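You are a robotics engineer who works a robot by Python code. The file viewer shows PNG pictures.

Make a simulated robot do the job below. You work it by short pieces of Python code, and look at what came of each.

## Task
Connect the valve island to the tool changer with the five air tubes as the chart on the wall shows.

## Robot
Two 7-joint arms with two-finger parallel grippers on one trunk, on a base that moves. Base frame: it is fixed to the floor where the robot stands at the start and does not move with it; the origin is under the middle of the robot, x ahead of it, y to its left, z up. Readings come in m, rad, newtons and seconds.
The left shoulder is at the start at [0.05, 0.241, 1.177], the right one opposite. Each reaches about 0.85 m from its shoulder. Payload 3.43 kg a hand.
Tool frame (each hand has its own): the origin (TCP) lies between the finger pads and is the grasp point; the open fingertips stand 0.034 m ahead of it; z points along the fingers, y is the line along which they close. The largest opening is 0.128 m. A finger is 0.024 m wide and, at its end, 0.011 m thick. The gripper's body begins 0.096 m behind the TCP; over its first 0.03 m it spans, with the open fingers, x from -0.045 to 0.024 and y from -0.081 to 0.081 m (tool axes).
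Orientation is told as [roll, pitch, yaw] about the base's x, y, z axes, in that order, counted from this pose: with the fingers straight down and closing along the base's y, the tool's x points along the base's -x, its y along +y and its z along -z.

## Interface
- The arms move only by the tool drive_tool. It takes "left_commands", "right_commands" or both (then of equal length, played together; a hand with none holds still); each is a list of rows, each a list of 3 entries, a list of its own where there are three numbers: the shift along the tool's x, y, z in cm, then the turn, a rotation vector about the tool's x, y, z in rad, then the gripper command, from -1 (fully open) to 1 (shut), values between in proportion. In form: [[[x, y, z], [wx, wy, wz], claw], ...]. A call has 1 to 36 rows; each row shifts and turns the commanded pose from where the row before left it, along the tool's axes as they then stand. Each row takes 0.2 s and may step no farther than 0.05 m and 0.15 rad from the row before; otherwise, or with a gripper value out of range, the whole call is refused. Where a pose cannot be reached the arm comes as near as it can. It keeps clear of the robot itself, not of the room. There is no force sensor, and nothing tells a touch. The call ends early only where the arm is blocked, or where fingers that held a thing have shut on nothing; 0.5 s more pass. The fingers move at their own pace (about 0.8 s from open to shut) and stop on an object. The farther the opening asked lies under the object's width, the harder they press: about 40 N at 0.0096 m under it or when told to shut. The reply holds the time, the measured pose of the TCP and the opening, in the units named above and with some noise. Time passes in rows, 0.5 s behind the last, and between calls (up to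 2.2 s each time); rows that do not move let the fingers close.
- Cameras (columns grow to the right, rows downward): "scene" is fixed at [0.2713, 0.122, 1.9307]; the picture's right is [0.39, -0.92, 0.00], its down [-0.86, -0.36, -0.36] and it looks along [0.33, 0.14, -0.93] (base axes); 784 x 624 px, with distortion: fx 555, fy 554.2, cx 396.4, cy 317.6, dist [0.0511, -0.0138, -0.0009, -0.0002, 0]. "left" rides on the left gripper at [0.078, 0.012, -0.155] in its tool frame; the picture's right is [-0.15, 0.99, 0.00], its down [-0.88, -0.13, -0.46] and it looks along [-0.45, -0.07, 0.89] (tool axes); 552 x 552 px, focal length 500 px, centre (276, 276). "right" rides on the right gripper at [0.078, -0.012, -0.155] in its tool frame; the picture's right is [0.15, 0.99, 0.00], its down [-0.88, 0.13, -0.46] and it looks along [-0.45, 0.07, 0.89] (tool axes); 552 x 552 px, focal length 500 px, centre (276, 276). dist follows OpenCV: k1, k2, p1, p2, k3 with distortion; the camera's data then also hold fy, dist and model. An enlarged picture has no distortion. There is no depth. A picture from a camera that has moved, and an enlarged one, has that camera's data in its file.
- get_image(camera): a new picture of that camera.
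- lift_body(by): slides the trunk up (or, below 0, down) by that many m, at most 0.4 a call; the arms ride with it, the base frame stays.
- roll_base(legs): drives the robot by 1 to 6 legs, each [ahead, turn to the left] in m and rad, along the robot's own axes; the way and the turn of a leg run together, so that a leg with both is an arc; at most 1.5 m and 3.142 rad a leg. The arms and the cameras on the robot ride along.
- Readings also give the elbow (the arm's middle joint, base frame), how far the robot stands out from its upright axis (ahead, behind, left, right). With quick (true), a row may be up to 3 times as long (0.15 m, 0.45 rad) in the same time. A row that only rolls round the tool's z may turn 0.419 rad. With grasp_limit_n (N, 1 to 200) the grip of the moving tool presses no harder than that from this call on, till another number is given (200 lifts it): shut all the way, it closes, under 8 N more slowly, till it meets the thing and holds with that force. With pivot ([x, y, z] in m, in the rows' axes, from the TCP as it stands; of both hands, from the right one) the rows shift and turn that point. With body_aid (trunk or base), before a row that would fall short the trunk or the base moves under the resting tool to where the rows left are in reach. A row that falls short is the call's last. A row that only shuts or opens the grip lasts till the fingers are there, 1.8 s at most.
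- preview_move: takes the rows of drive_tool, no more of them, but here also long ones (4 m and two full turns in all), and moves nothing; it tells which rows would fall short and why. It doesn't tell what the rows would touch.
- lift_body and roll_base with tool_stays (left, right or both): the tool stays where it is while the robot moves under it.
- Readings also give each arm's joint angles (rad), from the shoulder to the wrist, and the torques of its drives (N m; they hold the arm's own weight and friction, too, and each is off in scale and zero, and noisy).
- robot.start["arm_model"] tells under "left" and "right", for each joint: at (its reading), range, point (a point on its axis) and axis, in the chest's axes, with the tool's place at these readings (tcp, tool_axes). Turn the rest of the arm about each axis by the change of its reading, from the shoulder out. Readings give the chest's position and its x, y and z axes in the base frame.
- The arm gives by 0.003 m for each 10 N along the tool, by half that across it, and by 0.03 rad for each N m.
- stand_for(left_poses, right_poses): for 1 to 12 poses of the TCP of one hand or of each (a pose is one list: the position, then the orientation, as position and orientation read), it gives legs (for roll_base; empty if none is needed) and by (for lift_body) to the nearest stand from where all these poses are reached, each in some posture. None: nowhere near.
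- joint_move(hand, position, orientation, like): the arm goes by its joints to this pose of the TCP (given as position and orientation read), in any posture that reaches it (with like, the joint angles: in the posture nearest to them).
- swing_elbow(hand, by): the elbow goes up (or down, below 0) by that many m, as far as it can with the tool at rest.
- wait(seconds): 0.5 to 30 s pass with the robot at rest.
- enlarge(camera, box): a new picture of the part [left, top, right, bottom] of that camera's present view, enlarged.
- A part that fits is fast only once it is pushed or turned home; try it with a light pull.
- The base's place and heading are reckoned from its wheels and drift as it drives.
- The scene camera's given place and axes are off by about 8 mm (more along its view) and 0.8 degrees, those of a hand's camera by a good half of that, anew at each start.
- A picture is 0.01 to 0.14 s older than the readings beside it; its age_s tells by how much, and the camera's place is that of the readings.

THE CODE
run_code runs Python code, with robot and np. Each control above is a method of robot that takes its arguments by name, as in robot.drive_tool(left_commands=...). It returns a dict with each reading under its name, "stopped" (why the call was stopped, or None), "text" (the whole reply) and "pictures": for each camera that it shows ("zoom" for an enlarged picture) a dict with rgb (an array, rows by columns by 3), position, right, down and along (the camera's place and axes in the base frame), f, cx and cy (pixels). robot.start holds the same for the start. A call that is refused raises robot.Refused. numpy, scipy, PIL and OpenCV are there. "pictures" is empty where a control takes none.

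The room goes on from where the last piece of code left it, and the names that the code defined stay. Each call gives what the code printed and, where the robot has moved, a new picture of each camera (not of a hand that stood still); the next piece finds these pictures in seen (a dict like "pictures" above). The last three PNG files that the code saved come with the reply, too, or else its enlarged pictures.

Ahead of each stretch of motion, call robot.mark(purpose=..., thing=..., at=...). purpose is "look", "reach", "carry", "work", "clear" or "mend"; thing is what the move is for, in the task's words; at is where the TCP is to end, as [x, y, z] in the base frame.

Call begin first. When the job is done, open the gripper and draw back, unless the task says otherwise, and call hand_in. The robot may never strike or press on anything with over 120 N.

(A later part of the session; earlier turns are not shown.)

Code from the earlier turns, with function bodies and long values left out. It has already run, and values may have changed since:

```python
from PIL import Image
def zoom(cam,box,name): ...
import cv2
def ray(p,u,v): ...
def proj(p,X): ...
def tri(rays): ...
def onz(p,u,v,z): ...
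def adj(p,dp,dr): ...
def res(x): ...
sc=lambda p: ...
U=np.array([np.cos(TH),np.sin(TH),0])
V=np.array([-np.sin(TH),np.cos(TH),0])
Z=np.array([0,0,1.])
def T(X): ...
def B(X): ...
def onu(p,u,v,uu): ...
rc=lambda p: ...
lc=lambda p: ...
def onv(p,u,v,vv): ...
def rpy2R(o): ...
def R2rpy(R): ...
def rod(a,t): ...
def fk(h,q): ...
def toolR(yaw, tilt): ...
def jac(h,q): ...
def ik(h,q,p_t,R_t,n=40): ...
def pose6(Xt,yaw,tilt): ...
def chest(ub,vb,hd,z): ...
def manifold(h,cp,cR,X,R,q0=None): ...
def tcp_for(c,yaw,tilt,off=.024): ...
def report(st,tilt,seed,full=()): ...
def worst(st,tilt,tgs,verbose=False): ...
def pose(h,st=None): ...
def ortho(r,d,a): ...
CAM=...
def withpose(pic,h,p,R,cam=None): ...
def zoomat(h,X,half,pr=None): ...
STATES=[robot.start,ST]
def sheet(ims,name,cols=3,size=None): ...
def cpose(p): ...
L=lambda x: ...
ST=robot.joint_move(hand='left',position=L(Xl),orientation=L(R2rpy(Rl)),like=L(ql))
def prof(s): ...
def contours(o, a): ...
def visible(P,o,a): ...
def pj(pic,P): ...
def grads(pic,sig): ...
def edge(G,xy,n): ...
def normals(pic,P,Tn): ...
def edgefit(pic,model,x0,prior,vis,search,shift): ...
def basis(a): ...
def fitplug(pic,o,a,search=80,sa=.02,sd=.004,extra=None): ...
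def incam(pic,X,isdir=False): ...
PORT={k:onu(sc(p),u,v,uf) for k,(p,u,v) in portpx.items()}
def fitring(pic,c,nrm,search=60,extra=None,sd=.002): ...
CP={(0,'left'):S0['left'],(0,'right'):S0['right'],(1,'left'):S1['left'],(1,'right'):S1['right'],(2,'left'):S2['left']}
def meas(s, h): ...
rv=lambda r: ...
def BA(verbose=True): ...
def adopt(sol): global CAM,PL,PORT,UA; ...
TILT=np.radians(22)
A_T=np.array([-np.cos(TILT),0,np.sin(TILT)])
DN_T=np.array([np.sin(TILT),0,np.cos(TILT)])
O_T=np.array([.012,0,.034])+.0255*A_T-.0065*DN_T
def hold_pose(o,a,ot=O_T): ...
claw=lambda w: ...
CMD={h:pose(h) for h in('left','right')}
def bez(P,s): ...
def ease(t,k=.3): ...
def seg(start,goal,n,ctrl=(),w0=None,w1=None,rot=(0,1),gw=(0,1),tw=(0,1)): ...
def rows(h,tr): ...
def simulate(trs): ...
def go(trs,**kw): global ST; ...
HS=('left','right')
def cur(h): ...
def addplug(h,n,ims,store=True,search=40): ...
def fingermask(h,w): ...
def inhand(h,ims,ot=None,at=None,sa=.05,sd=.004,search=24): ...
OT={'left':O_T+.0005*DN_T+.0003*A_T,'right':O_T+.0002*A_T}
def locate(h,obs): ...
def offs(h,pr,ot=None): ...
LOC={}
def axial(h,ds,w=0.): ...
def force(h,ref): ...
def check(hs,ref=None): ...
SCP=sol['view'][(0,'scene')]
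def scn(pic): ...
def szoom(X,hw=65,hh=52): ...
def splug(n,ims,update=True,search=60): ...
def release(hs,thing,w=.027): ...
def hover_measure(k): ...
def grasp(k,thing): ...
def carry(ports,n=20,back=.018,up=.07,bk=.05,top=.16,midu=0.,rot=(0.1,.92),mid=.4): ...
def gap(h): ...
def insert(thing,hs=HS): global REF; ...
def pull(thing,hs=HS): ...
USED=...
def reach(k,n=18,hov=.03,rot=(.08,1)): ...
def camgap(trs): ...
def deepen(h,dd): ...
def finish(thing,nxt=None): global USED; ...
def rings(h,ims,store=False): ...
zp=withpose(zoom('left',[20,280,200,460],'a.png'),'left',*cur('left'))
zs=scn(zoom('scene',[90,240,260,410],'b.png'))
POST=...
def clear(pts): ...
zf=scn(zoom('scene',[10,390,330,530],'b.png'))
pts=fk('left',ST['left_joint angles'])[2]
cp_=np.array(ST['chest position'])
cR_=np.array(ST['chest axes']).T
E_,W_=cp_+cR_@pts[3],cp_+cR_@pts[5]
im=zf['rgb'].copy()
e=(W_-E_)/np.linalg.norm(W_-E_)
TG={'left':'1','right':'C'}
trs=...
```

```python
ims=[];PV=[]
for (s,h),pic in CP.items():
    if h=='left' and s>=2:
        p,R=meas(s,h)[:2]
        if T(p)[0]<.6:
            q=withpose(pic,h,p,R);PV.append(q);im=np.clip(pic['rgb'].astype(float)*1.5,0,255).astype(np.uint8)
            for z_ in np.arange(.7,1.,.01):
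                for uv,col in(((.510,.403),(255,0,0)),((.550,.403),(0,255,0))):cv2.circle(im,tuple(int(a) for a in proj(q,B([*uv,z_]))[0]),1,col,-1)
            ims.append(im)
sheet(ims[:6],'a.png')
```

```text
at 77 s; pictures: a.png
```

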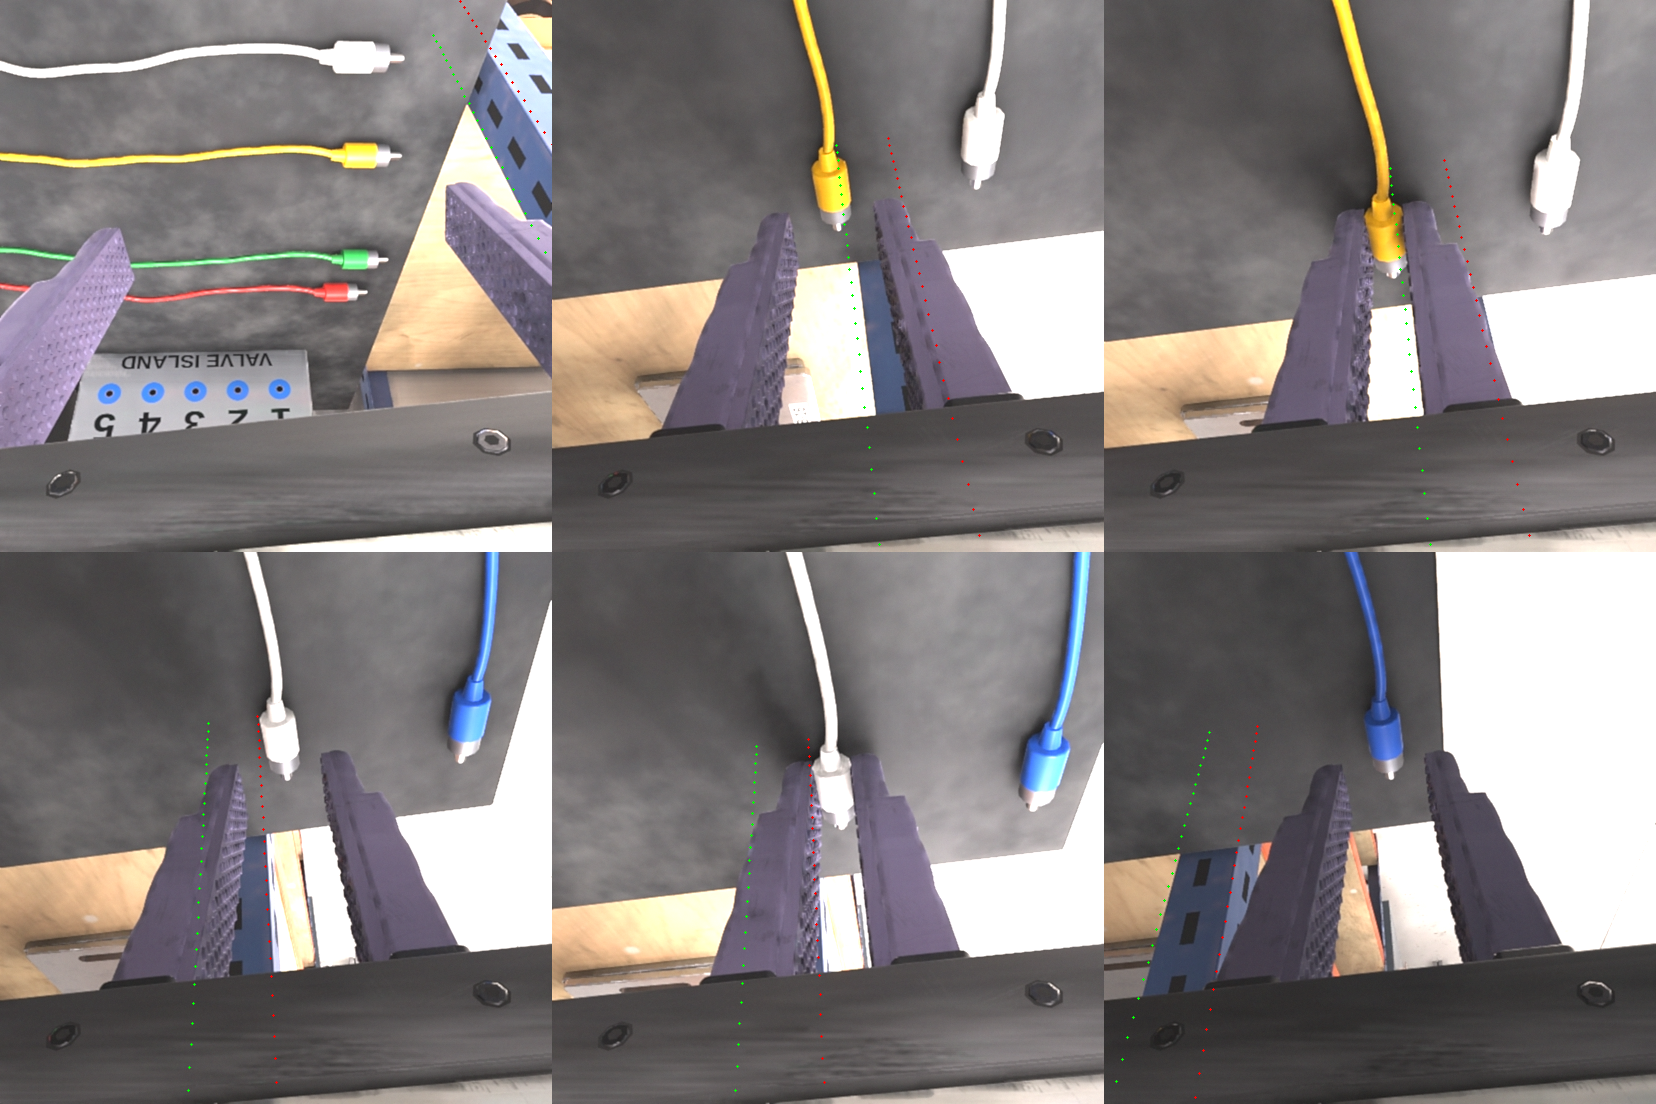

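```python
POST=np.array([.508,.401])
c,Rc=CAM['right']
for px in[(335,252),(189,235),(172,275),(343,295),(216,197),(309,207),(205,233),(318,248)]:
    d=Rc@np.array([(px[0]-276)/500,(px[1]-276)/500,1]);X=c+d*(.010-c[0])/d[0];print(px,X,'above plug axis',-(X-O_T)@DN_T)
def surf(q,cp_,cR_):
    _,_,pts,axs=fk('left',q);W=T(cp_+cR_@pts[5]);a=T(cR_@axs[4]);E=T(cp_+cR_@pts[3])
    S=[(W+a*t,r) for t,r in[(0,.04),(.03,.032),(.06,.03),(.09,.03),(.12,.03),(.15,.03),(.17,.03),(.18,.035),(.2,.036),(.21,.039),(.23,.039),(.25,.039),(.27,.039)]]+[(E,.052)]
    return min(np.hypot(max(POST[0]-p[0],0),max(POST[1]-p[1],0))-r for p,r in S)
def surfpath(tr,q=None):
    cp_=np.array(ST['chest position']);cR_=np.array(ST['chest axes']).T;q=np.array(ST['left_joint angles']) if q is None else q;o=[]
    for p,R,w in tr:q,e=ik('left',q,cR_.T@(p-cp_),cR_.T@R);o.append(surf(q,cp_,cR_))
    return np.round(np.array(o)*1e3),q
print('so far, min at rest',min(surf(s['left_joint angles'],np.array(s['chest position']),np.array(s['chest axes']).T) for s in STATES))
ROLL={'left':0,'right':0}
def port_pose(h,d):
    R=rv(UA*np.radians(ROLL[h]))@rpy2R([0,-TILT,np.arctan2(UA[1],UA[0])]);return PORT[TG[h]]+d*UA-R@OT[h],R
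def axial(h,ds,w=0.):return [(*port_pose(h,d),w) for d in ds]
def carry_b(n=21,rot=(.1,1),inw=.03):
    trs={}
    for h in HS:
        g=port_pose(h,-.015);p0=CMD[h][0];d=(g[0]-p0)@V*V;f=(g[0]-p0)@U*U;i=-inw*V*(h=='left')
        trs[h]=seg(CMD[h],g,n,ctrl=[p0+.06*Z+.03*U+.03*d+.15*i,p0+.14*Z+.4*d+.6*f+i,g[0]+.025*Z-.04*UA-.06*d],w0=0.,rot=rot if h=='left' else(.05,.92))
    return trs
for r_ in(0,8,12,15):
    ROLL['left']=r_;trs=carry_b();print(r_,*surfpath(trs['left']+axial('left',[0,.01])))
```

```text
(335, 252) [ 0.01    0.0243 -0.0049] above plug axis 0.030279197637762652
(189, 235) [ 0.01   -0.0233 -0.0064] above plug axis 0.031730019533713585
(172, 275) [ 0.01   -0.0236 -0.0345] above plug axis 0.057742957526338255
(343, 295) [ 0.01    0.0234 -0.0338] above plug axis 0.05709359489982101
(216, 197) [ 0.01   -0.0189  0.0336] above plug axis -0.0053993284314250095
(309, 207) [0.01   0.0182 0.0367] above plug axis -0.008286295800668557
(205, 233) [ 0.01   -0.0186 -0.0031] above plug axis 0.028693382539013677
(318, 248) [ 0.01    0.0188 -0.0034] above plug axis 0.028913854173343655
so far, min at rest 0.02116896928312692
0 [118. 116. 114. 110. 104.  96.  87.  77.  67.  57.  48.  39.  31.  24.  18.  14.  10.   9.   7.   7.   7.  12.  19.] [ 1.5228  0.3449 -1.6042  0.7768 -1.7012  1.1423 -2.7771]
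8 [118. 116. 114. 109. 103.  95.  84.  74.  63.  54.  46.  39.  34.  30.  27.  26.  25.  24.  23.  23.  23.  30.  37.] [ 1.5461  0.2885 -1.6771  0.7875 -1.7966  1.1772 -2.7016]
12 [117. 116. 113. 109. 103.  94.  83.  72.  61.  53.  46.  41.  37.  35.  33.  32.  32.  31.  31.  31.  31.  39.  46.] [ 1.5544  0.2554 -1.7138  0.7837 -1.8389  1.1972 -2.6708]
15 [117. 116. 113. 109. 102.  93.  81.  70.  60.  52.  46.  42.  39.  38.  38.  38.  38.  38.  38.  38.  38.  45.  53.] [ 1.5589  0.2286 -1.7415  0.7768 -1.8684  1.2128 -2.6508]
at 77 s; pictures: none, as the robot has not moved
```

```python
ROLL['left']=10;trs=carry_b();print(surfpath(trs['left'])[0]);simulate(trs);camgap(trs)
print(np.round([np.linalg.norm(a[0]+a[1]@(O_T-.035*A_T)-b[0]-b[1]@(O_T-.035*A_T)) for a,b in zip(trs['left'],trs['right'])],3))
for i in range(10,21):print(T(trs['left'][i][0]+trs['left'][i][1]@O_T),T(trs['right'][i][0]+trs['right'][i][1]@O_T))
```

```text
[117. 116. 114. 109. 103.  94.  84.  73.  62.  53.  46.  40.  35.  33.  30.  29.  28.  27.  27.  27.  27.]
left arm clr 0.080 hand clr 0.062 margin 0.19 err 0.0001 q [ 1.57  0.38 -1.71  1.01 -1.85  1.21 -2.57] step 3.2 cm 0.119 rad
right arm clr 0.111 hand clr 0.089 margin 0.25 err 0.0001 q [ 1.69  0.26 -1.92  1.12 -1.66  1.12 -2.12] step 3.4 cm 0.123 rad
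hand gap 0.117
every row is in reach
camera gap 0.133
[0.452 0.451 0.45  0.447 0.441 0.433 0.423 0.411 0.399 0.387 0.375 0.364 0.354 0.346 0.339 0.335 0.332 0.331 0.33  0.33  0.329]
[0.6244 0.2932 0.944 ] [ 0.6305 -0.1303  0.943 ]
[0.6564 0.2904 0.9422] [ 0.662  -0.1157  0.9412]
[0.6861 0.2881 0.9375] [ 0.6911 -0.1012  0.9365]
[0.7131 0.2861 0.9303] [ 0.7173 -0.0872  0.9293]
[0.7366 0.2844 0.9214] [ 0.74   -0.0747  0.9205]
[0.7545 0.2826 0.9128] [ 0.757  -0.0653  0.9121]
[0.767  0.2809 0.9059] [ 0.7689 -0.0589  0.9053]
[0.7754 0.2795 0.9008] [ 0.7769 -0.0551  0.9004]
[0.7806 0.2783 0.8975] [ 0.7819 -0.0531  0.8971]
[0.7835 0.2775 0.8957] [ 0.7846 -0.0525  0.8954]
[0.7844 0.2772 0.8951] [ 0.7855 -0.0523  0.8949]
at 77 s; pictures: scene
```

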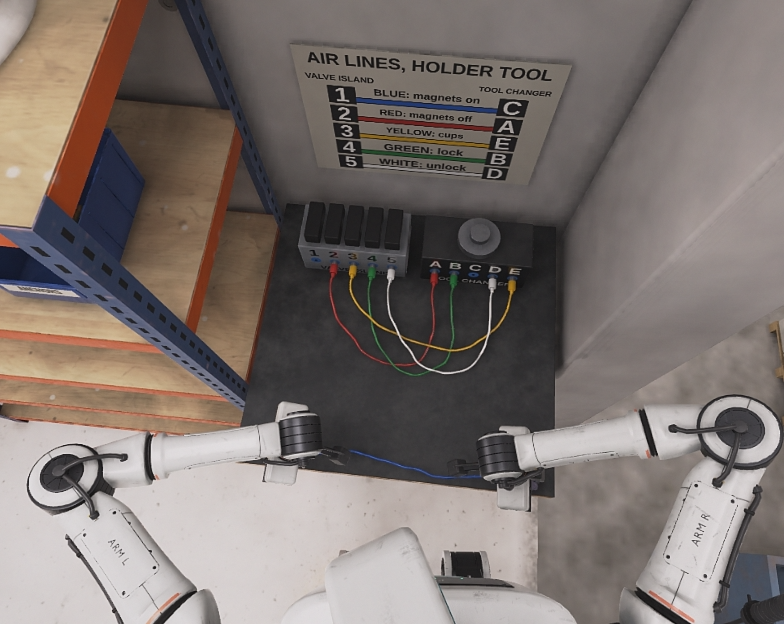

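```python
robot.mark(purpose='carry',thing='blue air tube',at=L(trs['left'][-1][0]))
go(trs);check(HS)
print('forearm clearance',surf(ST['left_joint angles'],np.array(ST['chest position']),np.array(ST['chest axes']).T))
```

```text
left tcp [0.7567 0.2703 0.9249] err mm [-0.6 -1.7  0.7] mrad [  1. -11.  -8.] w 0.0131 elbow [0.401 0.366 1.177] 
   q [1.593, 0.382, -1.756, 1.026, -1.827, 1.189, -2.552] tq [23.6, 0.75, 7.22, -0.98, -0.37, -0.18, 0.1]
right tcp [ 0.756  -0.0514  0.9237] err mm [-2.4  0.9 -0.7] mrad [1. 4. 3.] w 0.0136 elbow [ 0.475 -0.272  1.207] 
   q [1.688, 0.267, -1.911, 1.122, -1.66, 1.126, -2.122] tq [18.0, 0.25, 5.59, -0.95, -0.43, -0.27, -0.04]
t 81.5 chest z 1.1766
left plug in hand: fwd -0.0 side 0.1 down 0.7 mm; yaw 0.1 pitch(down) -0.3 deg; fit 0.50 0.83
   left 3 [-0.5  0.1 -0.5] 0.24 1.0
   left 4 [-0.4  0.  -0.3] 0.23 1.0
left port from collar: ahead 15.4 left 1.3 up -1.9 mm; axis yaw -0.3 up 0.6 deg
right plug in hand: fwd 0.1 side -0.2 down 0.4 mm; yaw -0.4 pitch(down) -0.5 deg; fit 0.28 0.89
   right A [-0.1 -0.1 -1.5] 0.22 1.0
   right D [ 0.4  0.  -0.5] 0.13 0.82
   right E [ 0.1  0.  -0.4] 0.04 1.0
right port from collar: ahead 15.8 left -1.1 up 0.9 mm; axis yaw 0.1 up -0.2 deg
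forearm clearance 0.026923743166880794
at 82 s; pictures: scene, right, left, a.png
```

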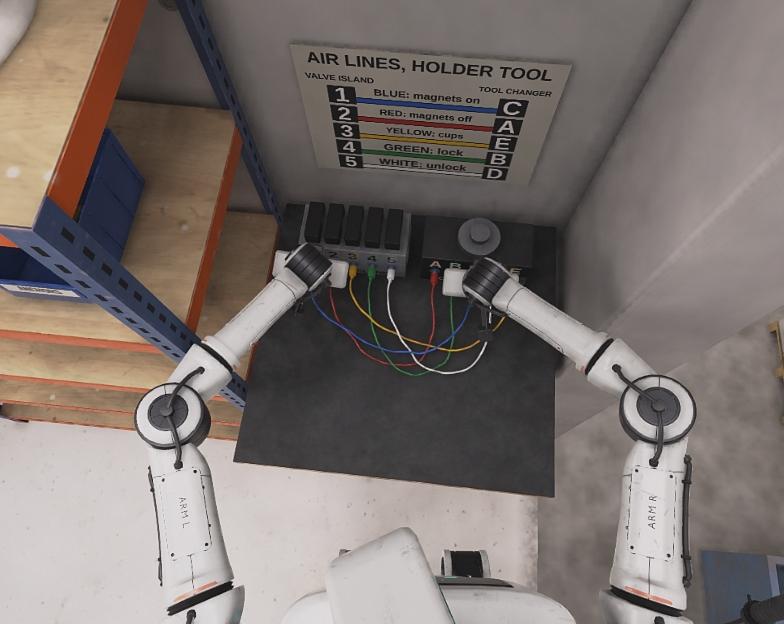

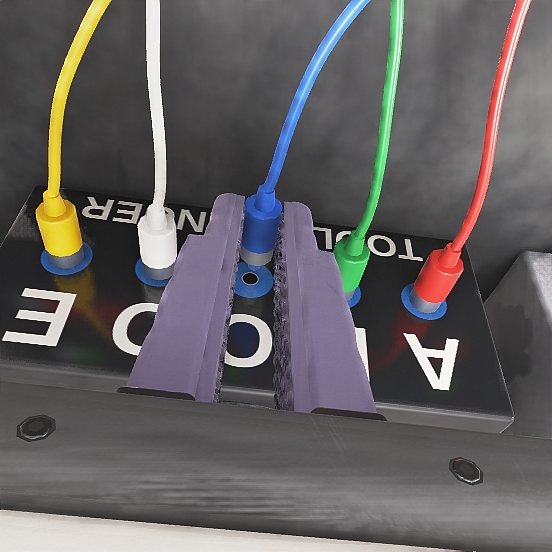

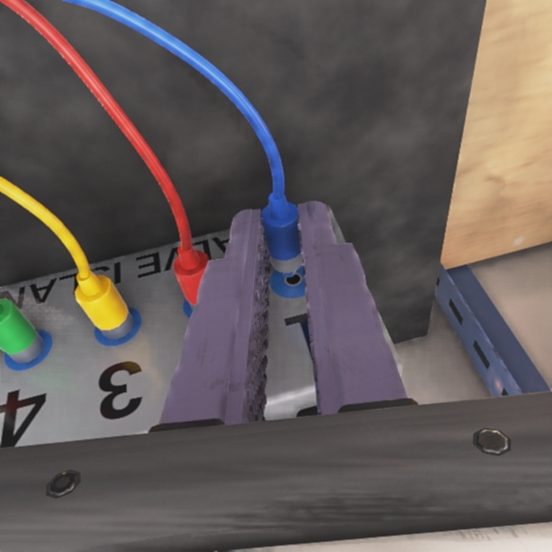

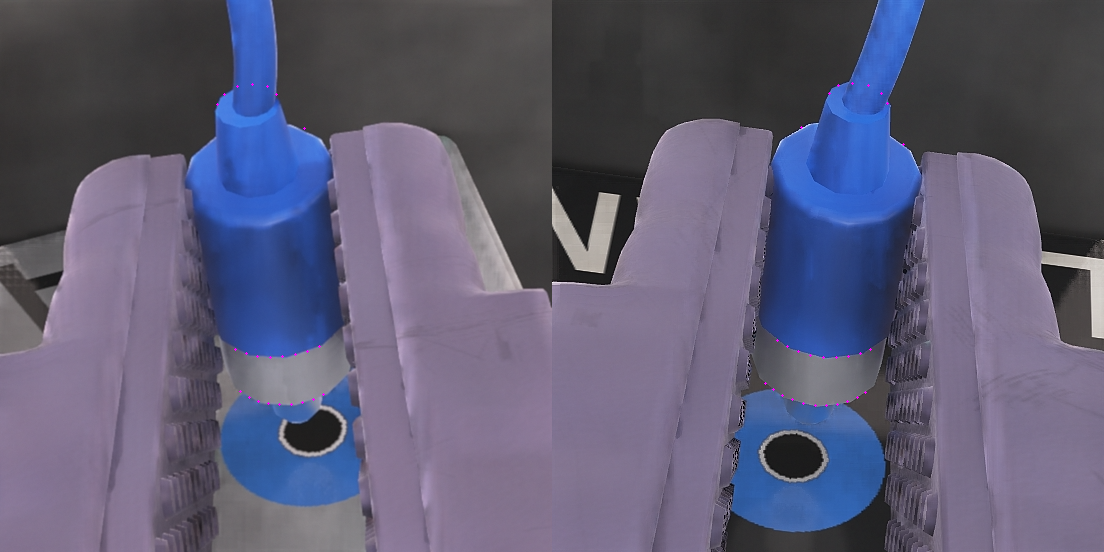

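```python
good=True
for h,px in(('left',(313,431)),('right',(794-552,456.5))):
    pr=cur(h);pic=zoomat(h,pr[0]+pr[1]@(OT[h]-.012*A_T),70,pr);d=proj(withpose(pic,h,*LOC[h]),PORT[TG[h]])[0]-px;print(h,'hole px error',d);good&=np.linalg.norm(d)<4
if good:ok=insert('blue air tube');print(ok)
```

```text
left hole px error [-1.1651  0.6869]
right hole px error [-0.9556  1.5027]
left tcp [0.7671 0.2718 0.9256] err mm [-2.2 -0.2  1.4] mrad [-3. 19.  4.] w 0.0131 elbow [0.407 0.347 1.176] 
   q [1.58, 0.318, -1.74, 0.885, -1.785, 1.203, -2.634] tq [26.01, 0.66, 7.24, -2.53, -1.24, -1.32, 0.03]
right tcp [ 0.767  -0.053   0.9234] err mm [-3.4 -0.7 -1. ] mrad [2. 7. 0.] w 0.0136 elbow [ 0.476 -0.264  1.2  ] 
   q [1.674, 0.243, -1.901, 1.049, -1.641, 1.127, -2.176] tq [20.17, 0.28, 6.74, -2.74, -1.28, -1.17, -0.1]
t 82.8 chest z 1.1766
left plug in hand: fwd 0.1 side 0.0 down 0.6 mm; yaw 0.1 pitch(down) -1.4 deg; fit 0.43 0.76
   left 3 [-0.4  0.4 -0.5] 0.24 1.0
left port from collar: ahead 5.8 left -0.0 up -0.1 mm; axis yaw 0.3 up -1.1 deg
   force N [ 5.9  1.1 -0. ]
right plug in hand: fwd 0.1 side -0.2 down 0.5 mm; yaw -0.3 pitch(down) -0.4 deg; fit 0.47 0.89
   right A [-0.4 -0.3 -0.5] 0.23 1.0
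   right E [-0.2 -0.3  0.4] 0.04 1.0
right port from collar: ahead 6.1 left -0.3 up 0.4 mm; axis yaw 0.0 up -0.4 deg
   force N [4.3 0.8 2.1]
left tcp [0.7738 0.2733 0.9259] err mm [-9.   1.2  1.7] mrad [-1. 38.  6.] w 0.0131 elbow [0.414 0.328 1.172] 
   q [1.567, 0.257, -1.728, 0.759, -1.759, 1.215, -2.707] tq [31.22, 0.31, 7.57, -3.73, -2.55, -4.24, 0.13]
right tcp [ 0.7741 -0.0523  0.9262] err mm [-9.8 -0.   1.8] mrad [-2. 22.  3.] w 0.0136 elbow [ 0.475 -0.254  1.197] 
   q [1.655, 0.206, -1.885, 0.951, -1.613, 1.143, -2.246] tq [23.81, 1.83, 6.91, -5.34, -3.06, -3.49, -0.11]
t 83.9 chest z 1.177
left plug in hand: fwd 0.0 side 0.1 down 0.5 mm; yaw 0.2 pitch(down) -1.8 deg; fit 0.26 0.88
   left 3 [-0.7  1.3 -0.1] 0.25 1.0
left port from collar: ahead 0.0 left 0.1 up 0.0 mm; axis yaw 0.3 up -2.2 deg
   force N [18.2  1.7  1. ]
right plug in hand: fwd -0.0 side -0.2 down 0.5 mm; yaw -0.3 pitch(down) -0.2 deg; fit 0.27 0.93
   right A [-0.   0.5 -1.7] 0.21 1.0
   right D [ 0.4  0.6 -0.6] 0.24 1.0
   right E [ 0.2  0.6 -0.5] 0.24 1.0
right port from collar: ahead -0.7 left -0.2 up 0.4 mm; axis yaw 0.1 up -1.3 deg
   force N [16.5  2.6  1.4]
True
at 84 s; pictures: scene, right, left, a.png
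```

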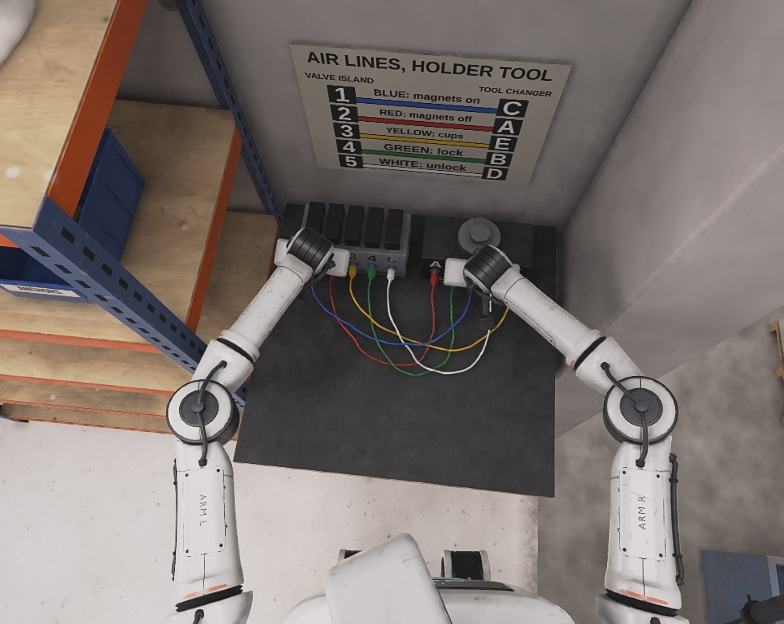

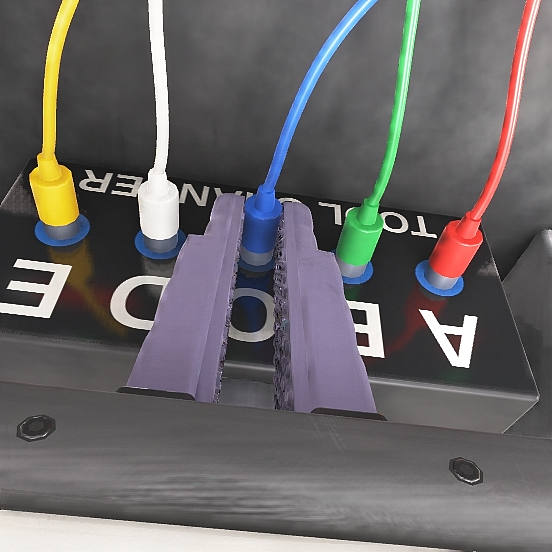

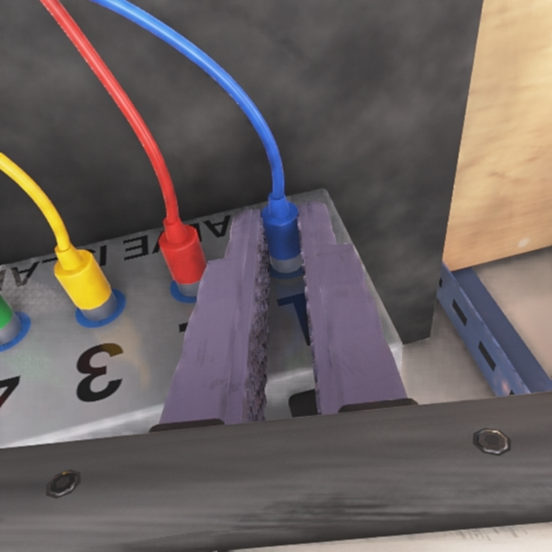

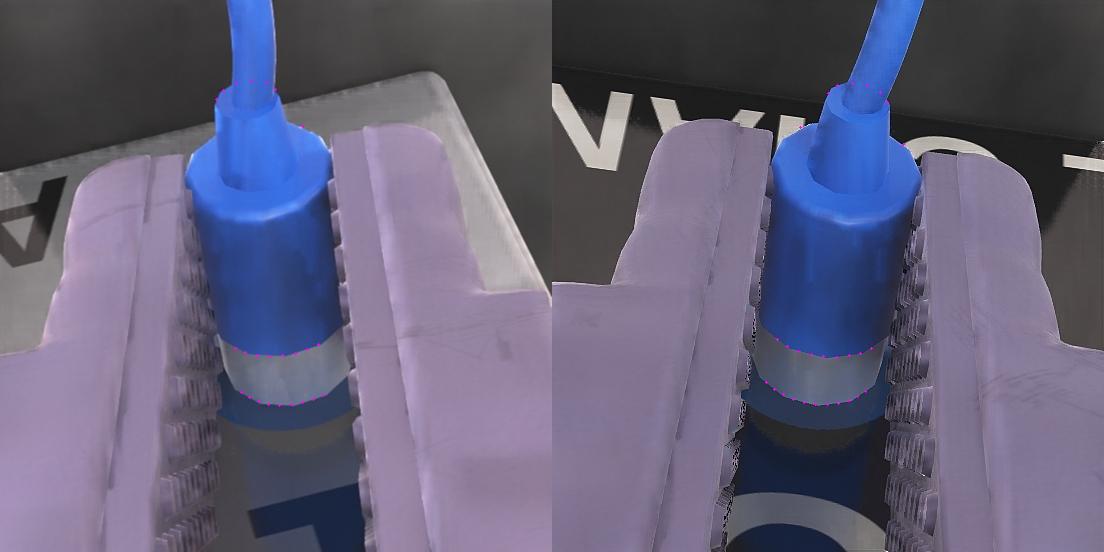

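```python
g0={h:gap(h) for h in HS};pull('blue air tube');held=all(gap(h)-g0[h]<.0005 for h in HS);print('held',held)
trs={}
for h,e,yw in(('left',[.56,.20,1.04],12),('right',[.56,-.07,1.04],-8)):
    a=axial(h,[0.])[0];up=-(a[1]@DN_T);g=(B(e),toolR(yw,22))
    trs[h]=[a,(a[0],a[1],.025)]+seg(a,g,13,ctrl=[a[0]+.07*up-.012*UA,a[0]+.12*Z-.04*UA+((g[0]-a[0])@V)*V],w0=.025,w1=.07,gw=(.55,.9),rot=(.15,1))
print(surfpath(trs['left'])[0]);simulate(trs);camgap(trs)
for i in range(2,10):print(T(trs['left'][i][0]-trs['left'][0][0]),T(trs['right'][i][0]-trs['right'][0][0]),trs['left'][i][2])
```

```text
left tcp [0.7726 0.272  0.9242] err mm [ 3.3 -0.  -0. ] mrad [-0.  6.  4.] w 0.0131 elbow [0.409 0.344 1.174] 
   q [1.581, 0.316, -1.742, 0.885, -1.794, 1.192, -2.628] tq [23.66, 1.96, 5.75, -1.43, -0.59, 0.03, 0.1]
right tcp [ 0.7731 -0.053   0.9244] err mm [ 2.7 -0.6  0. ] mrad [ 6. -8.  6.] w 0.0136 elbow [ 0.476 -0.266  1.201] 
   q [1.672, 0.243, -1.899, 1.042, -1.651, 1.115, -2.178] tq [18.17, 0.13, 6.05, -1.01, 0.13, 0.63, -0.06]
t 84.7 chest z 1.1755
left plug in hand: fwd 0.1 side 0.0 down 0.6 mm; yaw 0.1 pitch(down) -1.5 deg; fit 0.29 0.88
   left 3 [-0.7  0.2  0.4] 0.24 1.0
left port from collar: ahead -0.1 left 0.1 up 0.2 mm; axis yaw 0.2 up -0.4 deg
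   force N [ 0.7  1.6 -1.9]
right plug in hand: fwd 0.1 side -0.2 down 0.5 mm; yaw -0.2 pitch(down) -0.5 deg; fit 0.42 0.89
   right A [-0.5  0.2 -1.3] 0.23 1.0
   right E [-0.5  0.2 -0.1] 0.23 1.0
right port from collar: ahead -0.7 left -0.2 up 0.5 mm; axis yaw 0.2 up 0.4 deg
   force N [-5.3 -1.6  3.2]
held True
[32. 32. 32. 31. 31. 32. 32. 33. 35. 39. 46. 57. 70. 79. 82.]
left arm clr 0.086 hand clr 0.062 margin 0.38 err 0.0001 q [ 1.86  0.71 -1.63  1.98 -1.7   1.52 -1.77] step 3.8 cm 0.035 rad
right arm clr 0.109 hand clr 0.106 margin 0.52 err 0.0001 q [ 2.06  0.52 -1.83  2.   -1.57  1.44 -1.45] step 3.8 cm 0.019 rad
hand gap 0.087
every row is in reach
camera gap 0.237
[-0.0005 -0.0005  0.0029] [-0.0005 -0.      0.0029] 0.025
[-0.0022 -0.0025  0.0115] [-0.0022 -0.0002  0.0116] 0.025
[-0.0056 -0.0067  0.0253] [-0.0056 -0.0008  0.0256] 0.025
[-0.012  -0.0143  0.0434] [-0.012  -0.0023  0.0439] 0.025
[-0.0223 -0.0243  0.0619] [-0.0223 -0.0047  0.0624] 0.025
[-0.0368 -0.0352  0.0781] [-0.0369 -0.0074  0.0785] 0.025
[-0.0567 -0.046   0.0919] [-0.0569 -0.0104  0.0922] 0.025
[-0.0828 -0.056   0.1028] [-0.0832 -0.0131  0.103 ] 0.03340659340659341
at 85 s; pictures: scene, a.png
```

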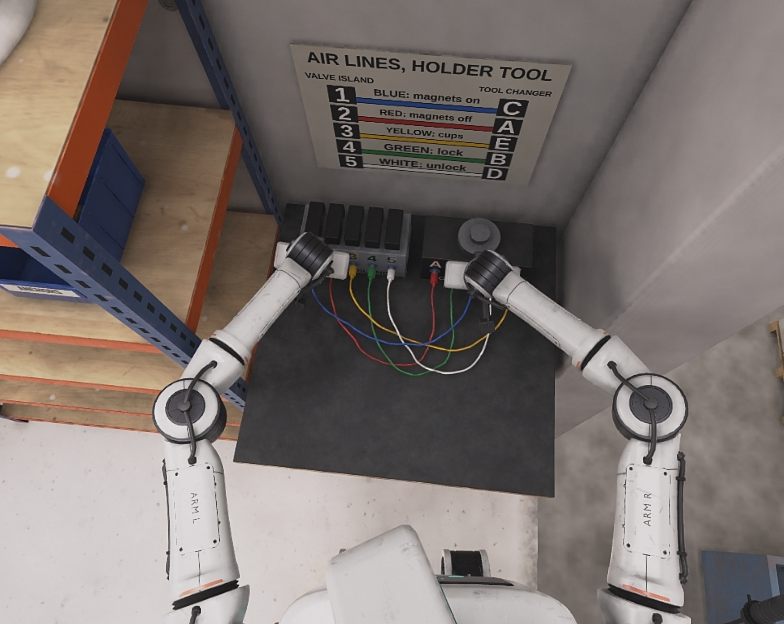

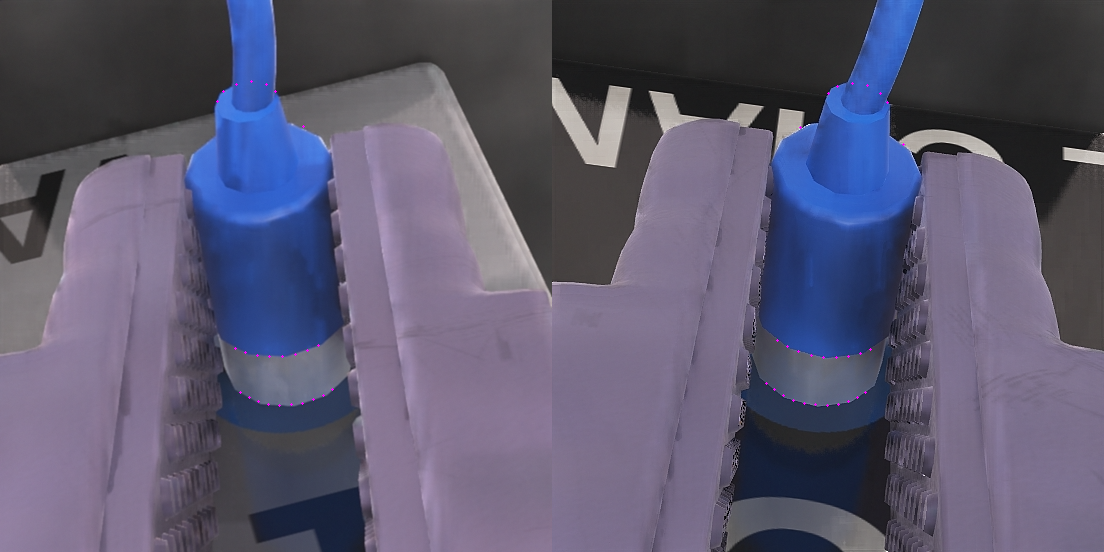

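```python
USED|=set(TG.values());trs={}
for h,e,yw in(('left',[.56,.20,1.04],12),('right',[.56,-.07,1.04],-8)):
    a=axial(h,[0.])[0];up=-(a[1]@DN_T);g=(B(e),toolR(yw,22))
    trs[h]=[a,(a[0],a[1],.025)]+seg(a,g,13,ctrl=[a[0]+.07*up-.012*UA,a[0]+.12*Z-.04*UA+((g[0]-a[0])@V)*V],w0=.025,w1=.128,gw=(.55,.9),rot=(.15,1))
robot.mark(purpose='clear',thing='blue air tube',at=L(trs['left'][-1][0]))
go(trs)
sheet([np.rot90(zoomat(h,PORT[k],135,cur(h))['rgb'],2) for h,k in(('left','3'),('right','C'))],'a.png',size=780)
ims=[]
for ks,box in(('12345',[290,190,420,290]),('ABCDE',[410,200,540,300])):
    pic=scn(robot.enlarge(camera='scene',box=box)['pictures']['zoom']);ims.append(pic['rgb'])
    for k in ks:
        o,a,e,fr,im=fitplug(pic,incam(pic,PORT[k]),incam(pic,UA,True),8,sa=.01,sd=.001);d=SCP[1]@o;X=SCP[0]+d*(PORT[k][2]-SCP[0][2])/d[2]
        print(k,'collar gap mm %.1f'%(1e3*(PORT[k]-X)@UA),round(fr,2))
sheet(ims,'b.png');zoom('scene',[240,30,590,400],'c.png');
```

```text
left tcp [0.5625 0.1994 1.0432] err mm [ 2.5 -0.6  3.2] mrad [ 3.  9. -2.] w 0.1281 elbow [0.335 0.445 1.247] 
   q [1.866, 0.7, -1.642, 1.953, -1.686, 1.518, -1.784] tq [16.69, -0.97, 8.31, -2.04, -0.32, -0.03, 0.03]
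right tcp [ 0.5579 -0.0722  1.0407] err mm [-2.1 -2.2  0.7] mrad [ 2. -2. -0.] w 0.128 elbow [ 0.427 -0.356  1.301] 
   q [2.061, 0.529, -1.838, 2.004, -1.578, 1.428, -1.452] tq [12.23, -0.51, 5.77, -2.12, -0.52, 0.12, 0.0]
t 88.7 chest z 1.1779
1 collar gap mm 0.3 0.94
2 collar gap mm 0.1 0.96
3 collar gap mm 0.1 0.98
4 collar gap mm 0.3 0.91
5 collar gap mm 0.1 0.96
A collar gap mm -0.1 0.86
B collar gap mm -0.1 0.88
C collar gap mm -0.1 0.88
D collar gap mm -0.1 0.9
E collar gap mm -0.1 0.91
at 89 s; pictures: scene, right, left, a.png, b.png, c.png
```

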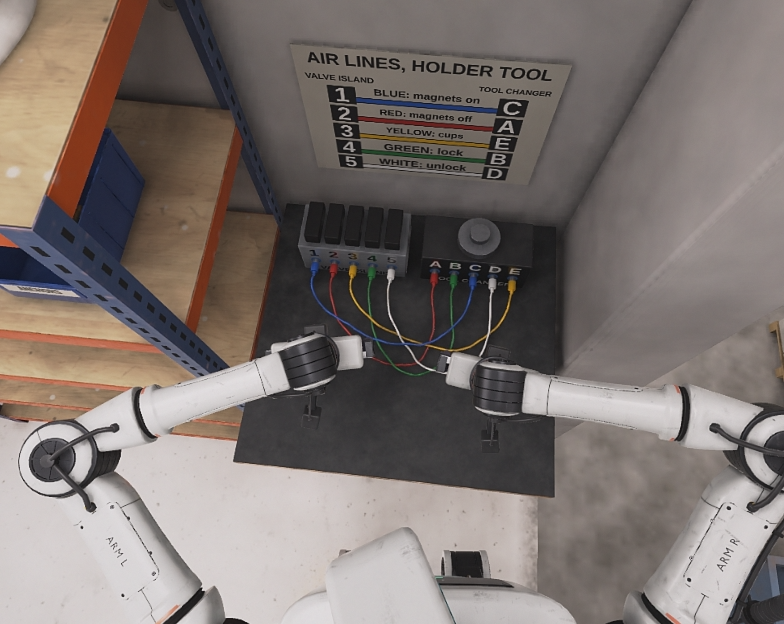

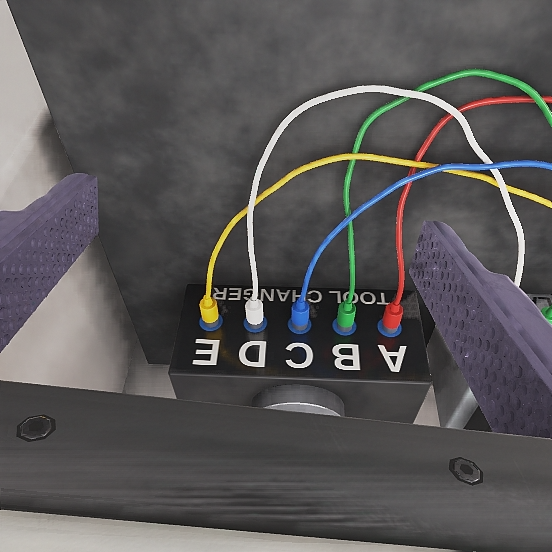

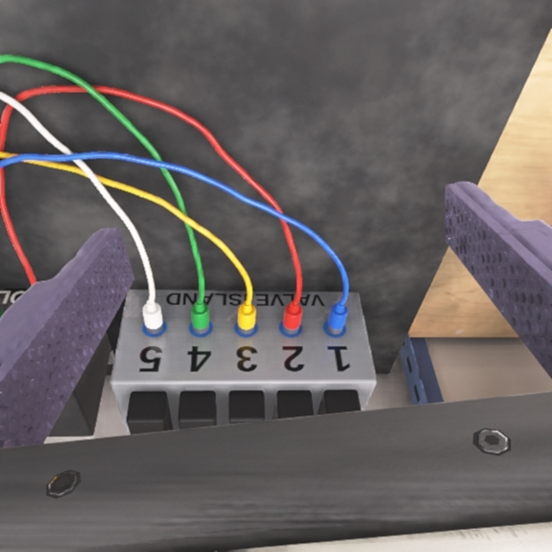

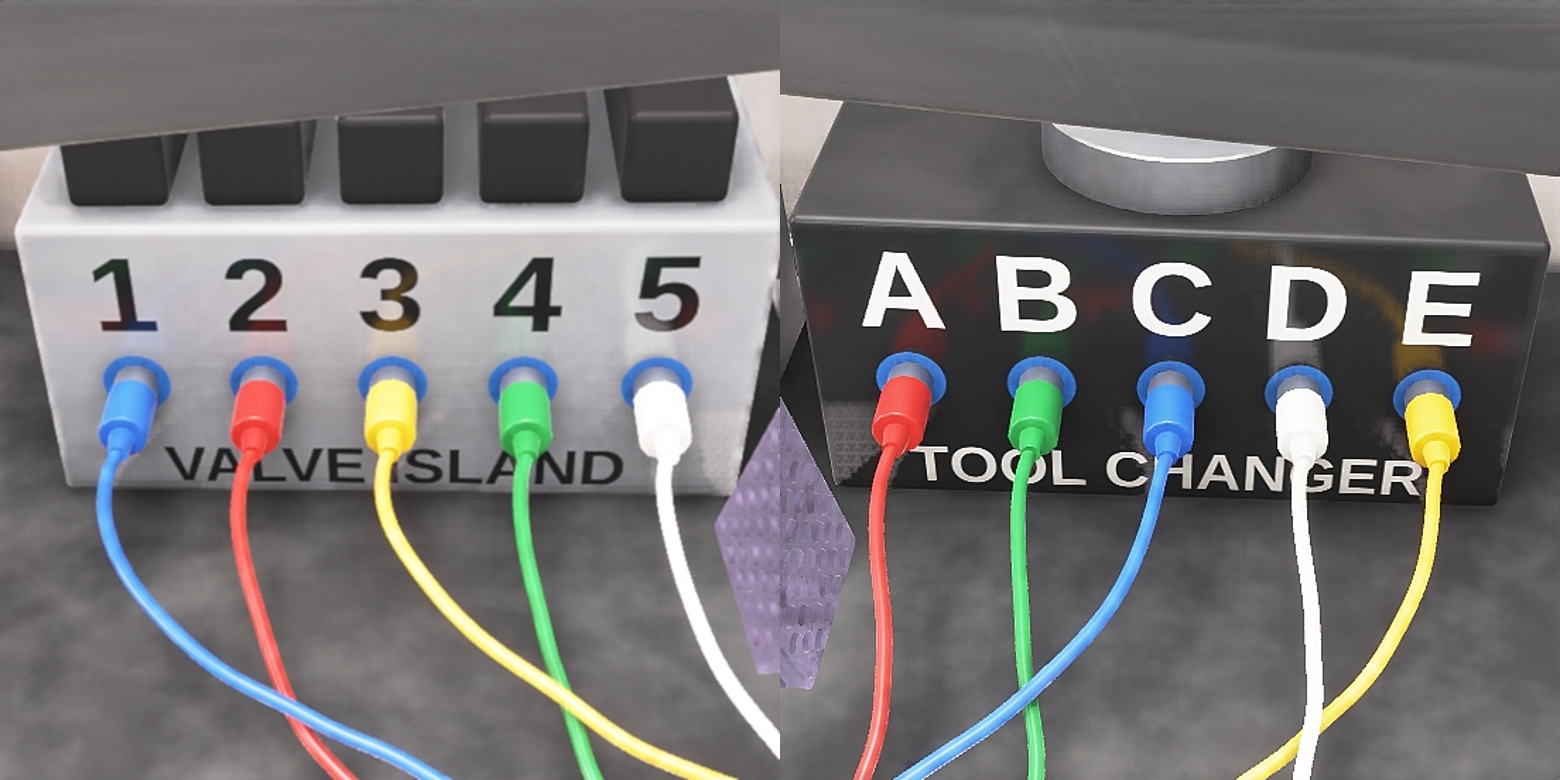

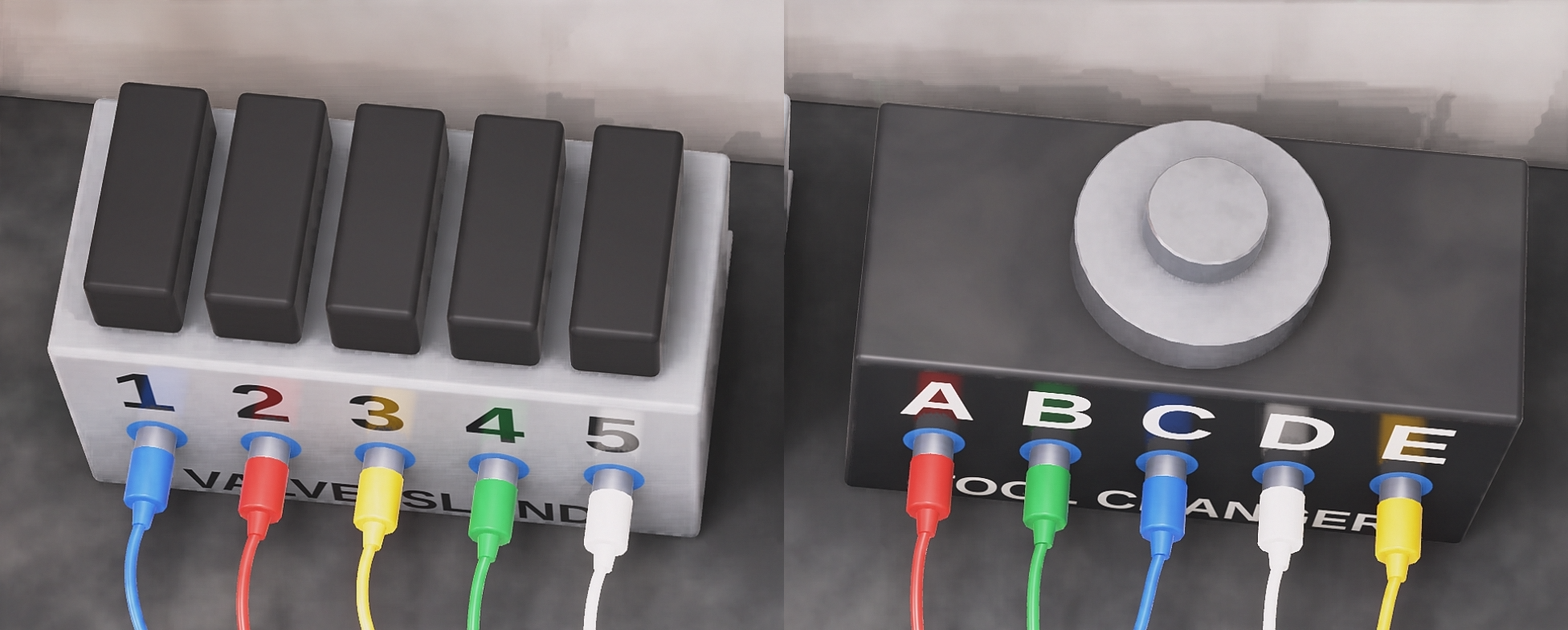

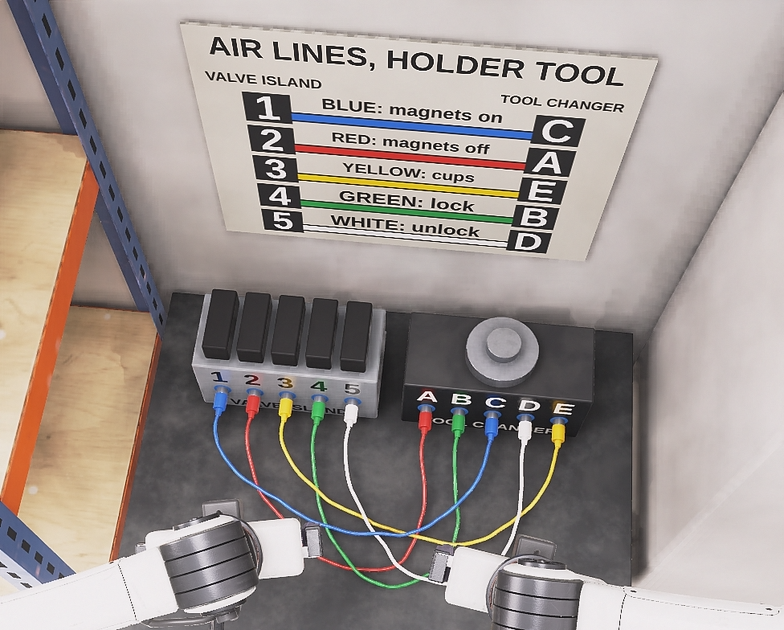

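Request:
hand_in()

```text
Handed in.
```

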